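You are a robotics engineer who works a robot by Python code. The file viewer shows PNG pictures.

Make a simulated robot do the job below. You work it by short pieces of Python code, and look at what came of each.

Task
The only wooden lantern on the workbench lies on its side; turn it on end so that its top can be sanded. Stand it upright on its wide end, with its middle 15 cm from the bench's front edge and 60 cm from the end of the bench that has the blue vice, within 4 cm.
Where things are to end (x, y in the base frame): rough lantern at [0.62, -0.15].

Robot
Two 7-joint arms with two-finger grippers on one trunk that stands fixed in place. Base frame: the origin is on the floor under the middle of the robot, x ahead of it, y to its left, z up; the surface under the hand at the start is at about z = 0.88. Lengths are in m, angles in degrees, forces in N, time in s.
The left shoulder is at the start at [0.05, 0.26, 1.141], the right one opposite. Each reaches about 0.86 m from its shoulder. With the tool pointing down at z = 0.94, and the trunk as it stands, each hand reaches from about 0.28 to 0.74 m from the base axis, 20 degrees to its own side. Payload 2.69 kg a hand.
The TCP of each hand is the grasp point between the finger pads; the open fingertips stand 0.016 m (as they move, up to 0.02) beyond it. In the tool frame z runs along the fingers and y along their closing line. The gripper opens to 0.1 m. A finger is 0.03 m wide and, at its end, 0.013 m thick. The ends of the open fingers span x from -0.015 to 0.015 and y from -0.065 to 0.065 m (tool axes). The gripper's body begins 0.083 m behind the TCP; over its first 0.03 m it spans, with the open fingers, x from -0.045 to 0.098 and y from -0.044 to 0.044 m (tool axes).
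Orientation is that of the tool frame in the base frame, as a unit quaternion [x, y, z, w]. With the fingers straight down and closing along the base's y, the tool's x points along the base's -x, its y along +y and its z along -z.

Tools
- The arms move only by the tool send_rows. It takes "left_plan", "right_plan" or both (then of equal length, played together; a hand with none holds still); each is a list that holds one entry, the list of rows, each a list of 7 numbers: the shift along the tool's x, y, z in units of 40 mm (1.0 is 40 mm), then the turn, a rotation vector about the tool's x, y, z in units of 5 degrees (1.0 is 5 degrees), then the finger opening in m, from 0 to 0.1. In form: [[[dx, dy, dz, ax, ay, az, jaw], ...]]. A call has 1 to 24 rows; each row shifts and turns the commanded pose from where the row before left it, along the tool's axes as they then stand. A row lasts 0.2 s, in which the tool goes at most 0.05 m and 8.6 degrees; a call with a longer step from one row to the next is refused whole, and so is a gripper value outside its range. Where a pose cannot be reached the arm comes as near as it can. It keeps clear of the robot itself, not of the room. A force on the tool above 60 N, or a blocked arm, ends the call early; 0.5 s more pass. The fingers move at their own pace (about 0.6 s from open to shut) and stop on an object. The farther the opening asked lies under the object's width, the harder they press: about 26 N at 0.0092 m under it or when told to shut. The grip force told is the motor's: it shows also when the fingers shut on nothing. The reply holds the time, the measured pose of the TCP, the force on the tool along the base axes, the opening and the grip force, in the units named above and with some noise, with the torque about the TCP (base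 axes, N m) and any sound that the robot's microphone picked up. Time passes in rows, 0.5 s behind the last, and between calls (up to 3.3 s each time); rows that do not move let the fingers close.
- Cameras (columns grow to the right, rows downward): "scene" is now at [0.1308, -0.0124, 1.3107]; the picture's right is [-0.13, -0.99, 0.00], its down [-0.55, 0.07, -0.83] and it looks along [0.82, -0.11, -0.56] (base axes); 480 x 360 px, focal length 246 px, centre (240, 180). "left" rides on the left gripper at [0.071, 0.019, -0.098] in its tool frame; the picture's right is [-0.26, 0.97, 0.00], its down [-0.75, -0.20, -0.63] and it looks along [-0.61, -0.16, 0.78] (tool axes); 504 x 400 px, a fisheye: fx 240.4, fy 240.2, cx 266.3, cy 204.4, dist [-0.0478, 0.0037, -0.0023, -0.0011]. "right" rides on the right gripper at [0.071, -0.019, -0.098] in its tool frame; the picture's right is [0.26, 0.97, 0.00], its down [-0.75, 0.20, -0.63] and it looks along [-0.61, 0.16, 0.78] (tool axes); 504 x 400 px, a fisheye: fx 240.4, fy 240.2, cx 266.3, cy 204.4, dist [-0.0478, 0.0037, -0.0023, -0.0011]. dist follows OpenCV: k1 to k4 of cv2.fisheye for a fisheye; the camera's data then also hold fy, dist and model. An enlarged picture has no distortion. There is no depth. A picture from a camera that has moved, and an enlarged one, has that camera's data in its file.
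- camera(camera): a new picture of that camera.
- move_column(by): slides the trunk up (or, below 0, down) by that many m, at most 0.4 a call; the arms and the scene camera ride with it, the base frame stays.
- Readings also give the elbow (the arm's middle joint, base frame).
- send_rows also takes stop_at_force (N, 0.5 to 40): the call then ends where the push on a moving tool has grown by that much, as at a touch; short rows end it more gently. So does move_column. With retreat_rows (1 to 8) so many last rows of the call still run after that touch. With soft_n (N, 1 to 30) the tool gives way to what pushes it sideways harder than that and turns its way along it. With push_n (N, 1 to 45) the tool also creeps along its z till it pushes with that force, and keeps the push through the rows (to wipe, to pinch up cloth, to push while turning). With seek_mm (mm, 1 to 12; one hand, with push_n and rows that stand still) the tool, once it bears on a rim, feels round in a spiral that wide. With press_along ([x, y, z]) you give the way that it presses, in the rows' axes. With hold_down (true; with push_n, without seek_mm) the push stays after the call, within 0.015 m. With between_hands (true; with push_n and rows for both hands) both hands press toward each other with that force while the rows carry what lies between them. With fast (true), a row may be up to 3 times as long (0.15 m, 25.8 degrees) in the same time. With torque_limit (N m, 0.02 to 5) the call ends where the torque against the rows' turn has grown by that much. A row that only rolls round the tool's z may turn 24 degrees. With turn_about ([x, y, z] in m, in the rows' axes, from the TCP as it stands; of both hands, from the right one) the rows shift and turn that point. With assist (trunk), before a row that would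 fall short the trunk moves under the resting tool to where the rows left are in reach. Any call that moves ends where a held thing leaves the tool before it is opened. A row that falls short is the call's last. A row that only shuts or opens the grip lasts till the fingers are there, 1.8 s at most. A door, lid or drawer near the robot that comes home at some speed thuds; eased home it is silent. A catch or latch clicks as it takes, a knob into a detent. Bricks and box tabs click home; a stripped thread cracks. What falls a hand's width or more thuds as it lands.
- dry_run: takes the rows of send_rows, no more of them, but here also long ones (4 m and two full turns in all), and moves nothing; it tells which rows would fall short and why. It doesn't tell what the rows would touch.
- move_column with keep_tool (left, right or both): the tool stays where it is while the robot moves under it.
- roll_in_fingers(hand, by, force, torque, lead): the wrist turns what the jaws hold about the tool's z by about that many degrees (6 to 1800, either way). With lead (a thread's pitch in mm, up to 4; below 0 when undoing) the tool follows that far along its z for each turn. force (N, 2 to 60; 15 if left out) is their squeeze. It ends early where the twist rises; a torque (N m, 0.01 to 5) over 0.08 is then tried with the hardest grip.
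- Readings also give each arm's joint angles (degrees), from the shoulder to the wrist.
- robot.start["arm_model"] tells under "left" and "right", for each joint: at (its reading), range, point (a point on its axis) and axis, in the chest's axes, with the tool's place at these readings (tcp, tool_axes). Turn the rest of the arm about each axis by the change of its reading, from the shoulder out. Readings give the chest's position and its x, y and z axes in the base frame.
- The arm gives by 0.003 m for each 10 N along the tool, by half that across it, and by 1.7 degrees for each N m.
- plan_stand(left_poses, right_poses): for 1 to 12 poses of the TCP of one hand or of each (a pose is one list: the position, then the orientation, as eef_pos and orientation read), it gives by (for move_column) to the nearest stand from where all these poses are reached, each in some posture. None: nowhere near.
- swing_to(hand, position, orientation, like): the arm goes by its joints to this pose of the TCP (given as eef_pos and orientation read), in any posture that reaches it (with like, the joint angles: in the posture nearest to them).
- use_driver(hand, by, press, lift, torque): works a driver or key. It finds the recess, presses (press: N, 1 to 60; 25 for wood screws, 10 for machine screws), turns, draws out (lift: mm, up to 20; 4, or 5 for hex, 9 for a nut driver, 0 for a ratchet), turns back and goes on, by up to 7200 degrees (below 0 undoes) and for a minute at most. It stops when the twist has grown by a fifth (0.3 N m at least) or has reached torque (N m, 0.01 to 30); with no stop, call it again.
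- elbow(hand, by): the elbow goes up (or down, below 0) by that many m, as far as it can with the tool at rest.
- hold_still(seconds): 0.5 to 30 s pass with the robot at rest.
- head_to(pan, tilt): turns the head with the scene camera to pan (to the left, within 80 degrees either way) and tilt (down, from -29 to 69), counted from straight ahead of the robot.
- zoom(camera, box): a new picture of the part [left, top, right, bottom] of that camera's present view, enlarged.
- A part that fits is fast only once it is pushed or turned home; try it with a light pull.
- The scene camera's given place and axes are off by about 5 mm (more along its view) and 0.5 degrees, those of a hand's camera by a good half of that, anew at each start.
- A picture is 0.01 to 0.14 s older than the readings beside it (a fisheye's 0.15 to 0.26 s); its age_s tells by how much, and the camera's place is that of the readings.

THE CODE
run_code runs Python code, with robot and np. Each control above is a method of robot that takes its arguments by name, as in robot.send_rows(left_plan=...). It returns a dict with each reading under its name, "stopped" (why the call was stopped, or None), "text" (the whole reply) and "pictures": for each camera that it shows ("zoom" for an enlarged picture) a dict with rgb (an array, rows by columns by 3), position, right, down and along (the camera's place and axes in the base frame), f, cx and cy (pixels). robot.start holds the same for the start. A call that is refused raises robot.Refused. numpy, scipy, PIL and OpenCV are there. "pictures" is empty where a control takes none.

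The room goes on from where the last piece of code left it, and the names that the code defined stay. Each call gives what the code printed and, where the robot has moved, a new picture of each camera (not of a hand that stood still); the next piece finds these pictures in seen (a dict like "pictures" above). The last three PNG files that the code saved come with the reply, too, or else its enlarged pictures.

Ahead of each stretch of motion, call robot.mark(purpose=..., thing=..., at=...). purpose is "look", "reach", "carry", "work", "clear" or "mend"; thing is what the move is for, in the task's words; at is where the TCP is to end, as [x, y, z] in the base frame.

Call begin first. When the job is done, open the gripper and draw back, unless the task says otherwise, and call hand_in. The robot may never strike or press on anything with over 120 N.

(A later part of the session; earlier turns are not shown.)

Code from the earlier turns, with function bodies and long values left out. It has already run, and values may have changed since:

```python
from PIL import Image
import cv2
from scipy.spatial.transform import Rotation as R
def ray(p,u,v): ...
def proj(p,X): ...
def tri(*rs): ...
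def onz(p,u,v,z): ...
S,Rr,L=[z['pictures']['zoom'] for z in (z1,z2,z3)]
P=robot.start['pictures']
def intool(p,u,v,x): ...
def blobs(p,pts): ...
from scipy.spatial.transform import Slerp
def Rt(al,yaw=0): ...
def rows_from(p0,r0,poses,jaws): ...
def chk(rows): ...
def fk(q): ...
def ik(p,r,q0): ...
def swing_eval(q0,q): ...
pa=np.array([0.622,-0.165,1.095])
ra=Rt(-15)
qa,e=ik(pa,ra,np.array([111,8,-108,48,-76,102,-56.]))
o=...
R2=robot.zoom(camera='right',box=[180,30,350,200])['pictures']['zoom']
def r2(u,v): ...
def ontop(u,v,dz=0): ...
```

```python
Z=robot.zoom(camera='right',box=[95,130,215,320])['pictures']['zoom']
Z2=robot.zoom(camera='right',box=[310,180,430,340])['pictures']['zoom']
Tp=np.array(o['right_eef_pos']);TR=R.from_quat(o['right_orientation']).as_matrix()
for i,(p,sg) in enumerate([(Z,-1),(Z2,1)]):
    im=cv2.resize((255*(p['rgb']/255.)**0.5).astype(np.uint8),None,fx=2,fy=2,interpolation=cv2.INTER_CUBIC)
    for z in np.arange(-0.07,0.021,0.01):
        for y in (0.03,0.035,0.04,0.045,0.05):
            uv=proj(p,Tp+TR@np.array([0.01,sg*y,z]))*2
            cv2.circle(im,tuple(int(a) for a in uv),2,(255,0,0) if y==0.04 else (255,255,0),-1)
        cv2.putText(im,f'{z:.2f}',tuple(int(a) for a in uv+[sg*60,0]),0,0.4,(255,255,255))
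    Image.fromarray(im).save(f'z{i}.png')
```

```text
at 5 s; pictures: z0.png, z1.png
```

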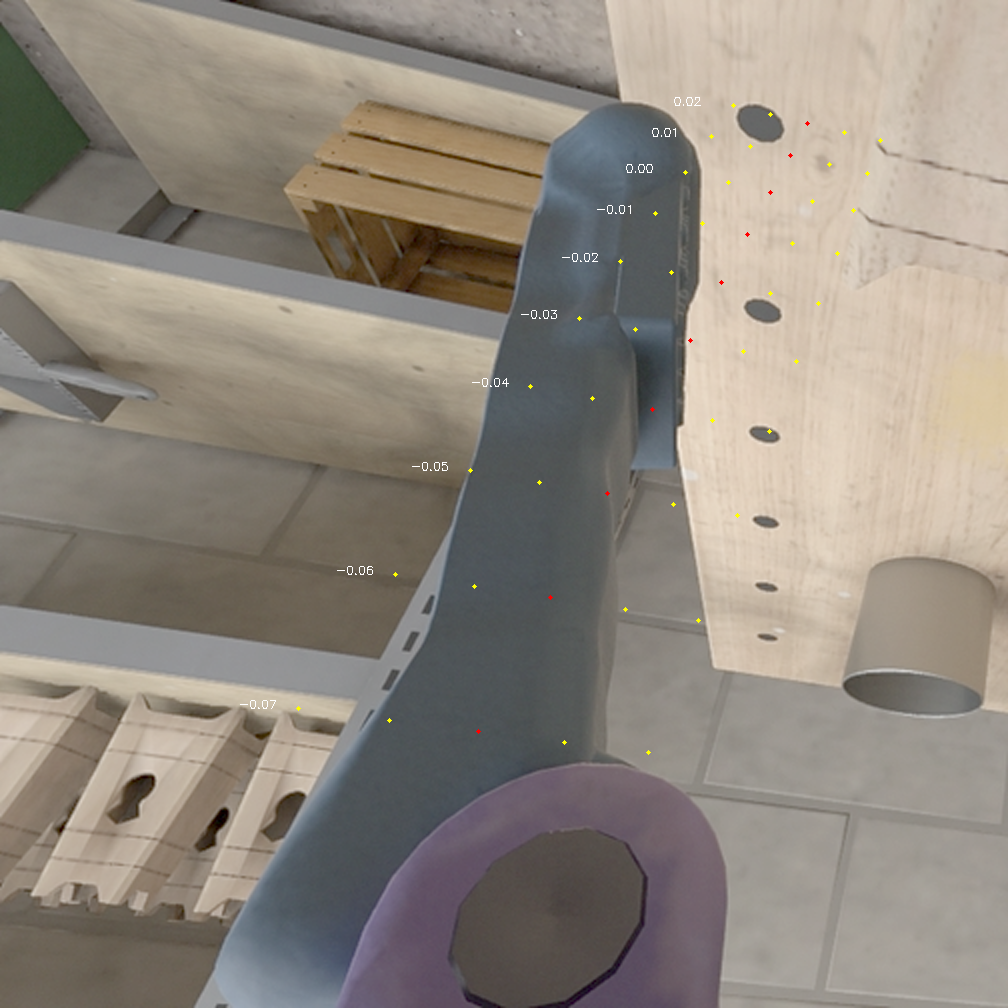

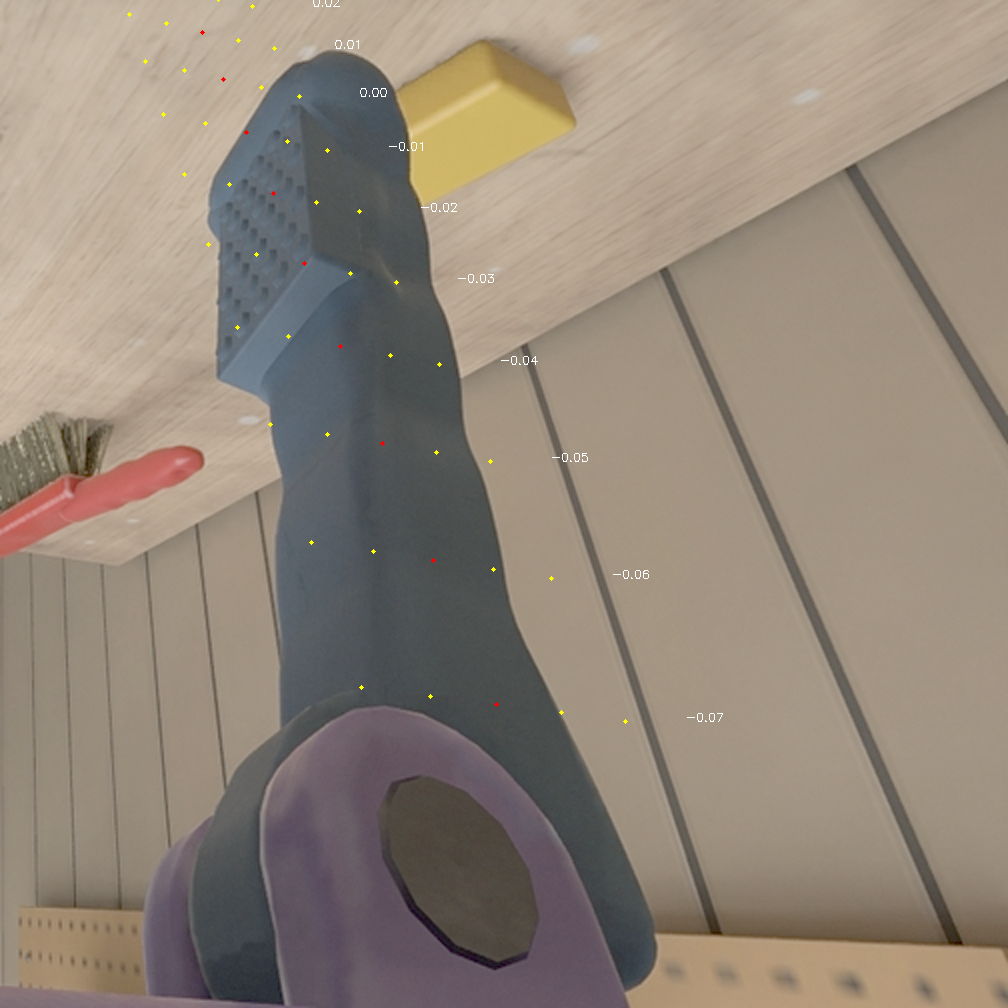

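```python
def ease(n):
    t=np.arange(1,n+1)/n;return t*t*(3-2*t)
def cur(o): return np.array(o['right_eef_pos']),R.from_quat(o['right_orientation'])
def show(o): print(o['stopped'],{k:v for k,v in o.items() if k.startswith('right') or k=='time_s'},[l for l in o['text'].split('\n') if 'sound' in l.lower()])
pc,rc=cur(o)
g=np.array([0.6223,-0.198,0.908]);rg=Rt(-15,-0.3)
g1=g-0.022*rg.apply([0,0,1])
sl=Slerp([0,1],R.concatenate([rc,rg]))
rows=rows_from(pc,rc,[(pc+(g1-pc)*s,sl(s)) for s in ease(8)],0.1);print(chk(rows))
robot.mark(purpose='reach',thing='wooden lantern',at=g.tolist())
o=robot.send_rows(right_plan=[rows]);show(o)
if not o['stopped'] and np.linalg.norm(o['right_ft_force'])<4:
    rows=rows_from(g1,rg,[(g1+(g-g1)*s,rg) for s in np.arange(1,6)/5],0.1)
    o=robot.send_rows(right_plan=[rows],stop_at_force=6);show(o)
a=robot.zoom(camera='scene',box=[245,145,355,228])
```

```text
(8, np.float64(0.03088637516086039), np.float64(0.11466241634255353))
None {'time_s': 7.4, 'right_eef_pos': [0.6227, -0.1923, 0.9278], 'right_orientation': [0.706, 0.696, -0.094, 0.091], 'right_ft_force': [0.9, -0.3, 0.4], 'right_ft_torque': [0.01, -0.02, -0.01], 'right_finger_gap': 0.1003, 'right_grip_force': 0.1, 'right_joint angles': [99.4, 15.2, -112.0, 59.1, -83.2, 88.4, -47.6], 'right_elbow': [0.3715, -0.3266, 1.1849], "right joints allow a turn about the tool's z of": [220.0, -120.0]} []
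None {'time_s': 8.9, 'right_eef_pos': [0.6218, -0.1984, 0.9088], 'right_orientation': [0.706, 0.696, -0.093, 0.092], 'right_ft_force': [0.4, -0.3, 0.4], 'right_ft_torque': [0.04, 0.0, -0.01], 'right_finger_gap': 0.1003, 'right_grip_force': 0.1, 'right_joint angles': [97.5, 15.4, -112.6, 58.8, -84.2, 86.6, -47.8], 'right_elbow': [0.3684, -0.3297, 1.174], "right joints allow a turn about the tool's z of": [220.0, -120.0]} []
at 9 s; pictures: scene, right, 021_zoom.png
```

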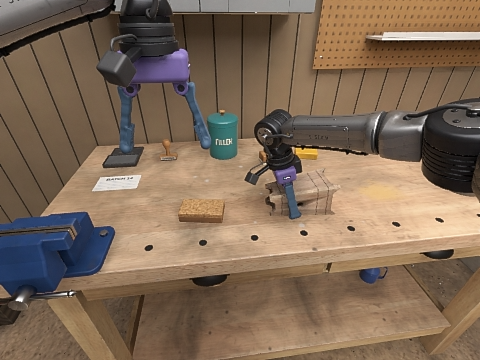

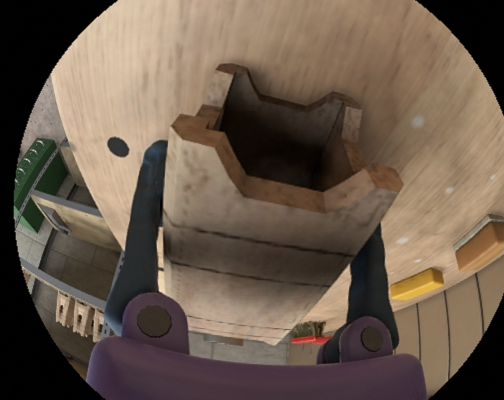

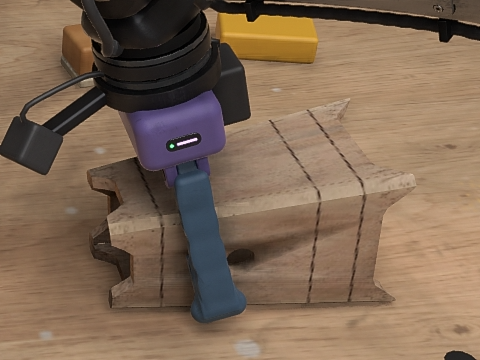

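```python
H0=seen['right'];o_pre=o
o=robot.send_rows(right_plan=[[[0,0,0,0,0,0,0.0]]]);show(o)
a=robot.zoom(camera='scene',box=[245,145,355,228])
```

```text
None {'time_s': 10.0, 'right_eef_pos': [0.6217, -0.1985, 0.909], 'right_orientation': [0.706, 0.696, -0.093, 0.092], 'right_ft_force': [-0.2, 0.5, 1.0], 'right_mean force': [-0.07, 0.03, 0.44], 'right_ft_torque': [0.05, -0.04, 0.02], 'right_finger_gap': 0.0849, 'right_grip_force': 26.7, 'right_joint angles': [97.5, 15.5, -112.6, 58.8, -84.2, 86.6, -47.7], 'right_elbow': [0.3684, -0.3297, 1.174], "right joints allow a turn about the tool's z of": [220.0, -120.0]} []
at 10 s; pictures: scene, right, 024_zoom.png
```

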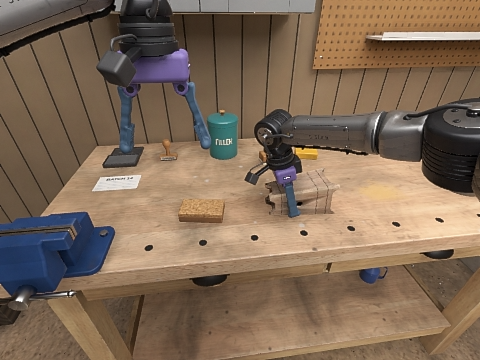

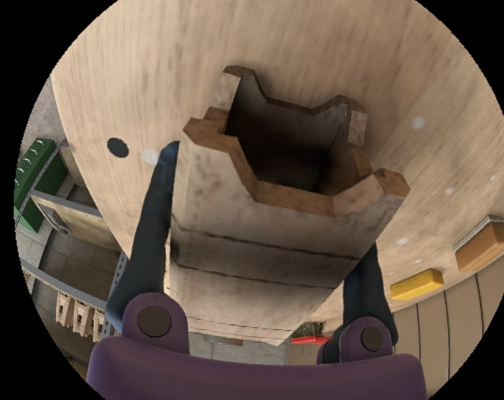

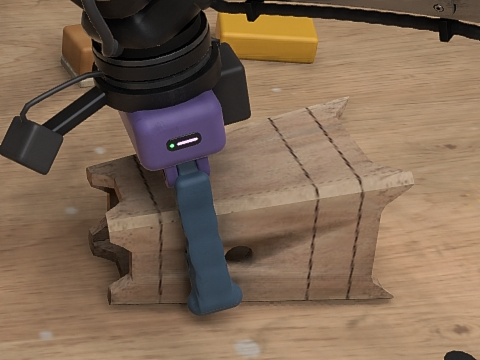

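```python
H1=seen['right'];o_g=o
pg,rg=cur(o)
E_t=rg.inv().apply(np.array([0.6225,-0.322,0.882])-pg)
F_t=rg.inv().apply(np.array([0.6225,-0.318,0.929])-pg)
def Rx(a): return R.from_euler('x',a,degrees=True)
rf=Rx(95)*rg;pf=np.array([0.62,-0.152,0.882])-rf.apply(F_t);print(pf)
robot.mark(purpose='carry',thing='wooden lantern',at=pf.tolist())
poses=[(pg+np.array([0,0.004*s*s,0.045*s]),Rx(10*s*s)*rg) for s in ease(5)]
print([(p+r.apply(E_t)).round(3) for p,r in poses])
o=robot.send_rows(right_plan=[rows_from(pg,rg,poses,0.0)]);show(o)
a=robot.zoom(camera='scene',box=[245,140,355,223])
```

```text
[ 0.6192 -0.1425  1.0028]
[array([ 0.622, -0.322,  0.886]), array([ 0.622, -0.321,  0.895]), array([ 0.622, -0.318,  0.902]), array([ 0.622, -0.314,  0.905]), array([ 0.622, -0.311,  0.906])]
None {'time_s': 11.5, 'right_eef_pos': [0.6238, -0.1955, 0.9527], 'right_orientation': [0.711, 0.702, -0.034, 0.031], 'right_ft_force': [-0.5, -0.8, -2.6], 'right_ft_torque': [0.03, -0.01, 0.0], 'right_finger_gap': 0.0849, 'right_grip_force': 25.8, 'right_joint angles': [100.1, 20.4, -106.9, 60.7, -79.0, 86.7, -51.0], 'right_elbow': [0.3632, -0.3572, 1.1908], "right joints allow a turn about the tool's z of": [230.0, -120.0]} []
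at 11 s; pictures: scene, right, 027_zoom.png
```

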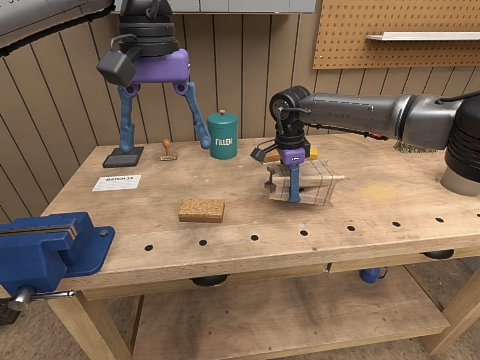

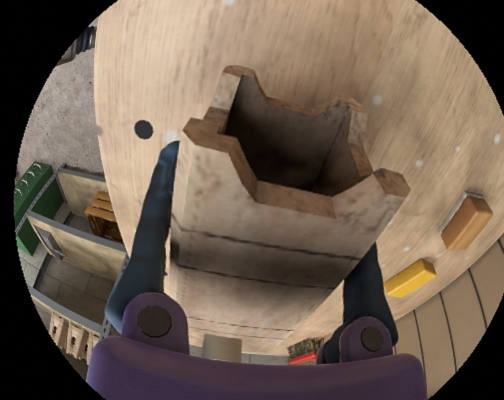

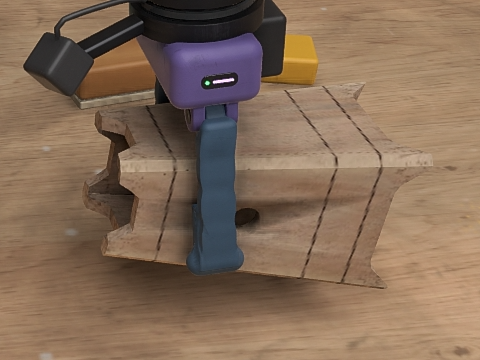

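```python
pc,rc=cur(o)
sl=Slerp([0,1],R.concatenate([rc,rf]))
e0=(pc+rc.apply(E_t))[2];ph=pf+[0,0,0.02];e1=(ph+rf.apply(E_t))[2]
poses=[]
for s in ease(18):
    r=sl(s);p=pc+(ph-pc)*s;p[2]=e0+(e1-e0)*s+0.008*np.sin(np.pi*s)-r.apply(E_t)[2];poses.append((p,r))
rows=rows_from(pc,rc,poses,0.0);print(chk(rows))
t=robot.dry_run(right_plan=[rows])['text'];print(t)
if 'would fall short' not in t:
    o=robot.send_rows(right_plan=[rows]);show(o)
    S3=robot.zoom(camera='scene',box=[205,115,355,228])['pictures']['zoom']
    L3=robot.zoom(camera='left',box=[105,160,225,280])['pictures']['zoom']
    for i,p in enumerate([S3,L3]):
        Image.fromarray(p['rgb']).resize((p['rgb'].shape[1]*2,p['rgb'].shape[0]*2),Image.LANCZOS).save(f'z{i}.png')
```

```text
(18, np.float64(0.01174826702409491), np.float64(7.0735190372425745))
every row is in reach
None {'time_s': 15.4, 'right_eef_pos': [0.6185, -0.142, 1.0237], 'right_orientation': [0.543, 0.539, 0.452, -0.459], 'right_ft_force': [0.4, -0.4, -1.8], 'right_ft_torque': [0.04, 0.02, -0.01], 'right_finger_gap': 0.0849, 'right_grip_force': 25.9, 'right_joint angles': [70.8, 36.4, -67.7, 60.7, -29.7, 69.7, -84.1], 'right_elbow': [0.3126, -0.4408, 1.0584], "right joints allow a turn about the tool's z of": [290.0, -100.0]} []
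at 15 s; pictures: scene, right, z0.png, z1.png
```

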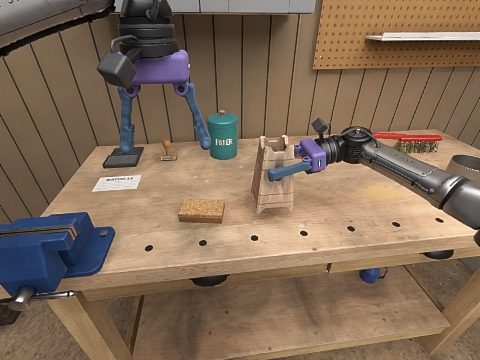

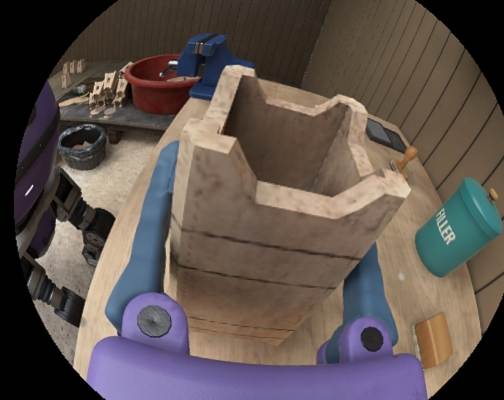

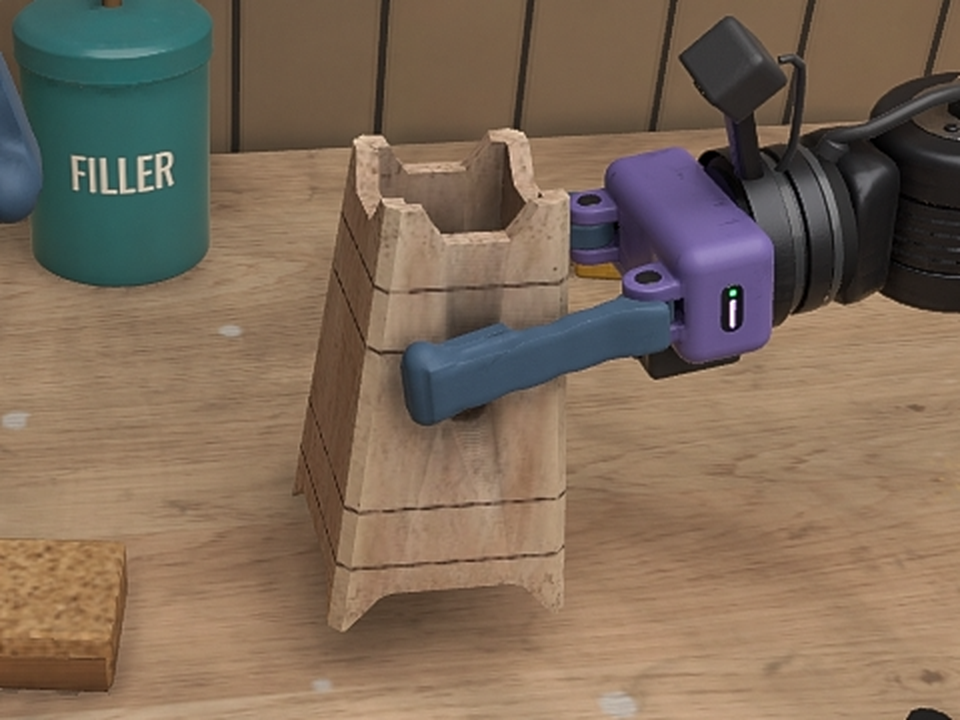

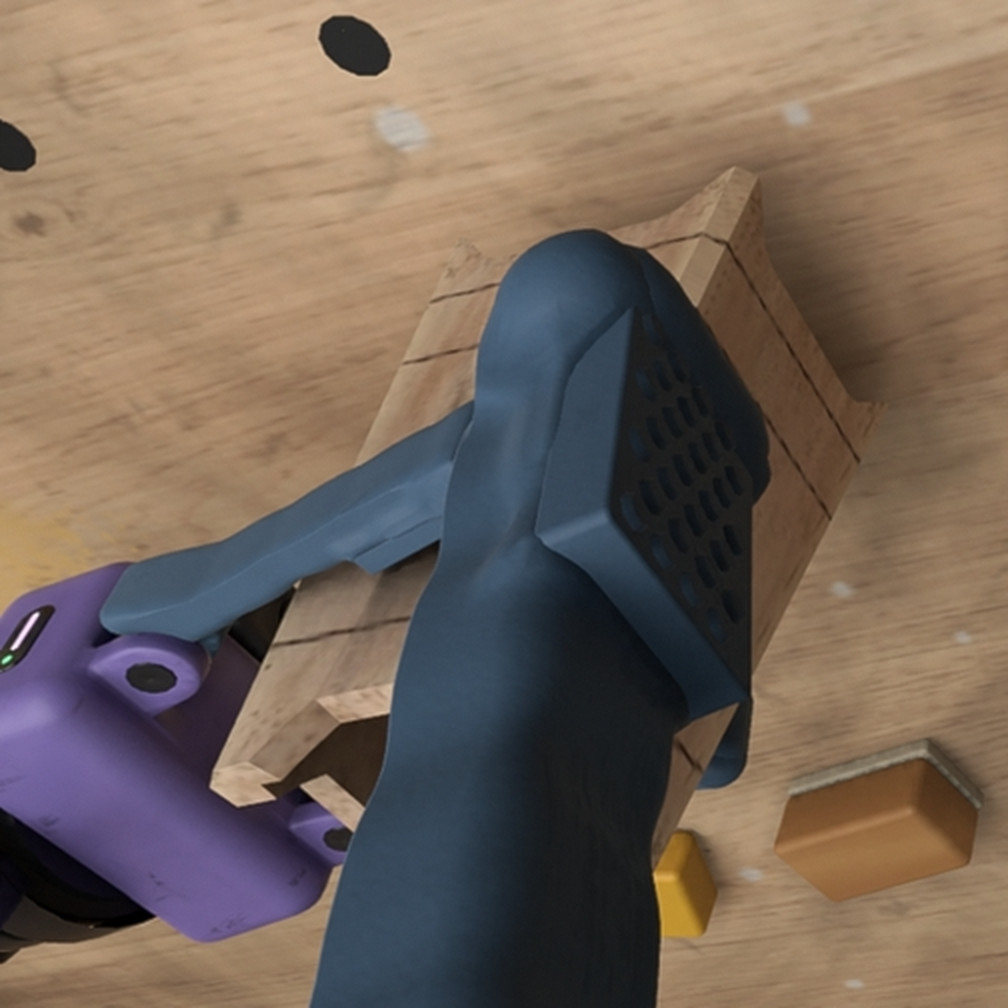

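```python
ft=[]
for a,b in [((336,629),(742,170)),((559,609),(462,241)),((294,495),(883,404))]:
    X,e=tri(ray(S3,a[0]/2,a[1]/2),ray(L3,b[0]/2,b[1]/2));ft.append(X);print(X,e)
print('centre',(ft[1]+ft[2])/2)
if np.ptp([x[2] for x in ft])<0.007:
    pc,rc=cur(o)
    robot.mark(purpose='carry',thing='wooden lantern',at=pf.tolist())
    dz=np.cumsum([0.005,0.005,0.004,0.003,0.002,0.002,0.002,0.002,0.002,0.002])
    o=robot.send_rows(right_plan=[rows_from(pc,rc,[(pc-[0,0,d],rc) for d in dz],0.0)],stop_at_force=4);show(o)
    a=robot.zoom(camera='scene',box=[205,115,355,228])
```

```text
[ 0.5755 -0.1143  0.9073] [0.0019, 0.0019]
[ 0.5765 -0.2035  0.9066] [0.0014, 0.0014]
[ 0.6673 -0.114   0.9034] [0.002, 0.002]
centre [ 0.6219 -0.1587  0.905 ]
None {'time_s': 17.7, 'right_eef_pos': [0.6183, -0.1416, 0.9939], 'right_orientation': [0.544, 0.539, 0.452, -0.458], 'right_ft_force': [-0.5, 0.7, -1.5], 'right_ft_torque': [-0.01, -0.01, 0.0], 'right_finger_gap': 0.0849, 'right_grip_force': 26.1, 'right_joint angles': [68.1, 35.6, -67.5, 59.1, -30.0, 70.0, -87.2], 'right_elbow': [0.3131, -0.4383, 1.0414], "right joints allow a turn about the tool's z of": [290.0, -90.0]} []
at 18 s; pictures: scene, right, 035_zoom.png
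```

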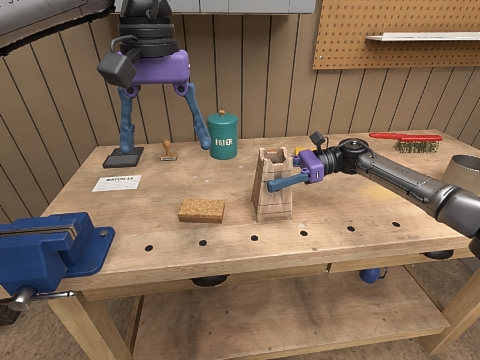

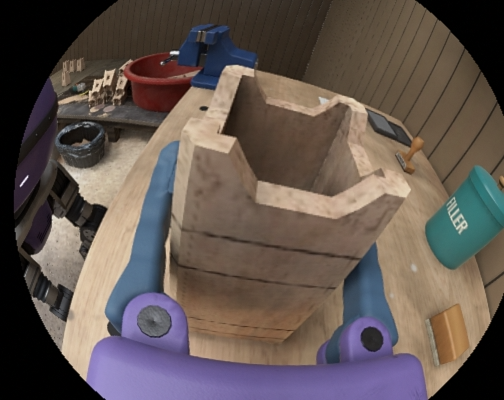

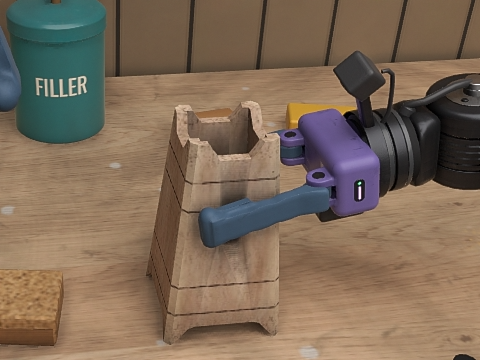

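```python
pc,rc=cur(o)
dz=np.cumsum([0.001]*8)
o=robot.send_rows(right_plan=[rows_from(pc,rc,[(pc-[0,0,d],rc) for d in dz],0.0)],stop_at_force=3);show(o)
a=robot.zoom(camera='scene',box=[205,115,355,228])
b=robot.zoom(camera='left',box=[125,150,225,250])
```

```text
stopped in row 4 (right hand): the force on the tool changed by as much as was asked; the commanded pose now lies on the row's line, as far along as the tool got {'time_s': 18.9, 'right_eef_pos': [0.6182, -0.1416, 0.9938], 'right_orientation': [0.545, 0.54, 0.452, -0.455], 'right_ft_force': [-0.2, 0.3, 0.1], 'right_ft_torque': [0.02, -0.08, 0.01], 'right_finger_gap': 0.0849, 'right_grip_force': 25.6, 'right_joint angles': [68.0, 35.6, -67.5, 59.1, -30.2, 70.0, -87.3], 'right_elbow': [0.3131, -0.4383, 1.0414], "right joints allow a turn about the tool's z of": [290.0, -90.0]} []
at 19 s; pictures: scene, 038_zoom.png, 039_zoom.png
```

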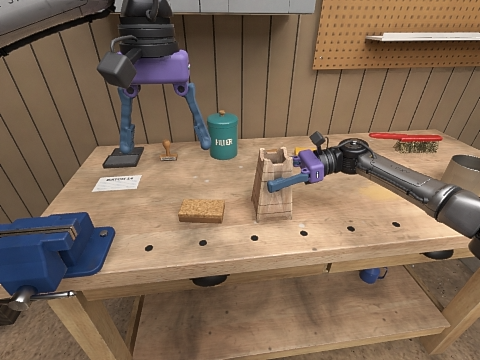

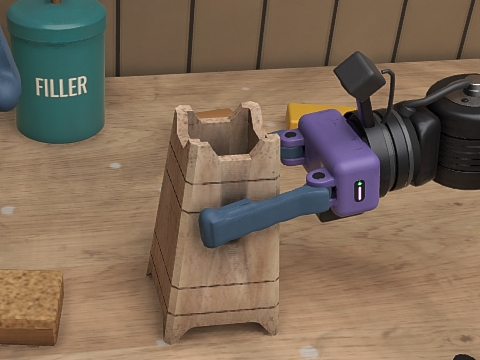

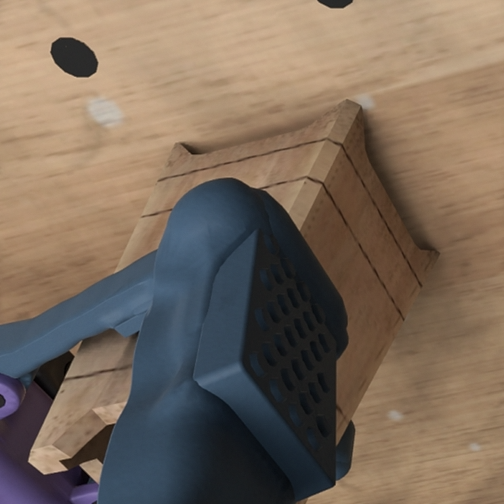

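```python
pc,rc=cur(o)
pe=pc-0.115*rc.apply([0,0,1])+[0,0,0.06]
robot.mark(purpose='clear',thing='wooden lantern',at=pe.tolist())
rows=[[0,0,0,0,0,0,0.1]]+rows_from(pc,rc,[(pc+(pe-pc)*s,rc) for s in ease(9)],0.1)
t=robot.dry_run(right_plan=[rows])['text'];print(t)
if 'would fall short' not in t:
    o=robot.send_rows(right_plan=[rows]);show(o)
S4=robot.zoom(camera='scene',box=[205,125,345,230])['pictures']['zoom']
L4=robot.zoom(camera='left',box=[125,150,225,250])['pictures']['zoom']
```

```text
every row is in reach
None {'time_s': 21.7, 'right_eef_pos': [0.6183, -0.2546, 1.074], 'right_orientation': [0.546, 0.538, 0.449, -0.459], 'right_ft_force': [0.6, 0.0, 0.2], 'right_ft_torque': [0.03, -0.02, 0.02], 'right_finger_gap': 0.1003, 'right_grip_force': 0.0, 'right_joint angles': [75.4, 42.2, -64.0, 51.2, -29.0, 85.7, -82.7], 'right_elbow': [0.3014, -0.4681, 1.0846], "right joints allow a turn about the tool's z of": [270.0, -90.0]} []
at 22 s; pictures: scene, right, 043_zoom.png, 044_zoom.png
```

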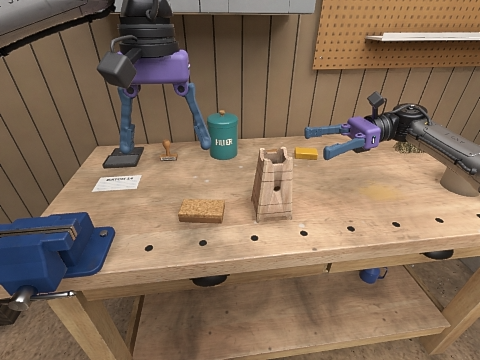

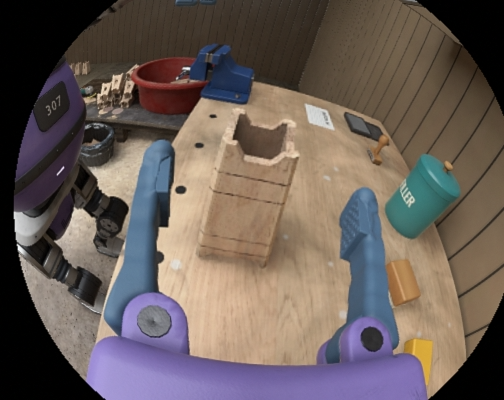

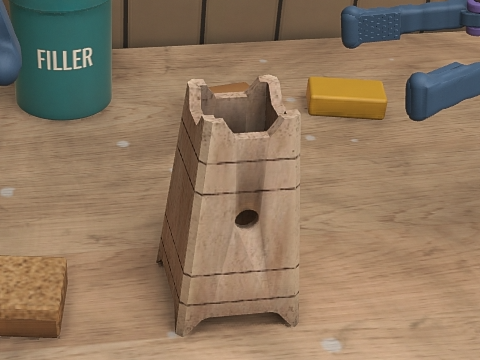

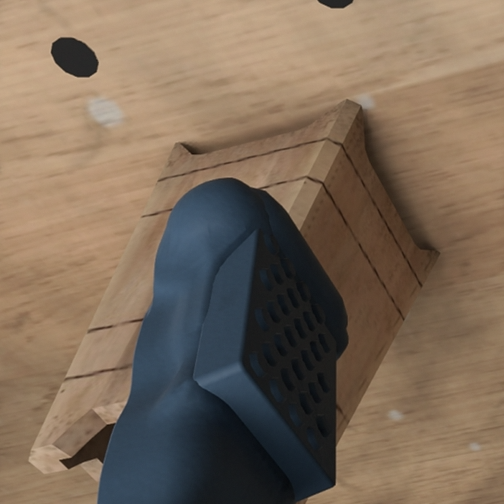

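```python
A=tri(ray(S4,295,326),ray(L4,178,142))[0];B=tri(ray(S4,157,264),ray(L4,438,253))[0];print(A,B,(A+B)/2)
print('right cam feet',onz(seen['right'],200,258,.88),onz(seen['right'],266,267,.88))
print('left cam: end',onz(P['left'],456,165,.88),onz(P['left'],426,263,.88),'front',onz(P['left'],300,68,.88),'lantern',(onz(L4,178,142,.88)+onz(L4,438,253,.88))/2)
```

```text
[ 0.5757 -0.2025  0.874 ] [ 0.6715 -0.1151  0.8669] [ 0.6236 -0.1588  0.8704]
right cam feet [ 0.5762 -0.2005  0.88  ] [ 0.6636 -0.1968  0.88  ]
left cam: end [0.702  0.4607 0.88  ] [1.0872 0.4571 0.88  ] front [0.4572 0.1211 0.88  ] lantern [ 0.6161 -0.1504  0.88  ]
at 22 s; pictures: none, as the robot has not moved
```

Request:
hand_in()

```text
Handed in.
```

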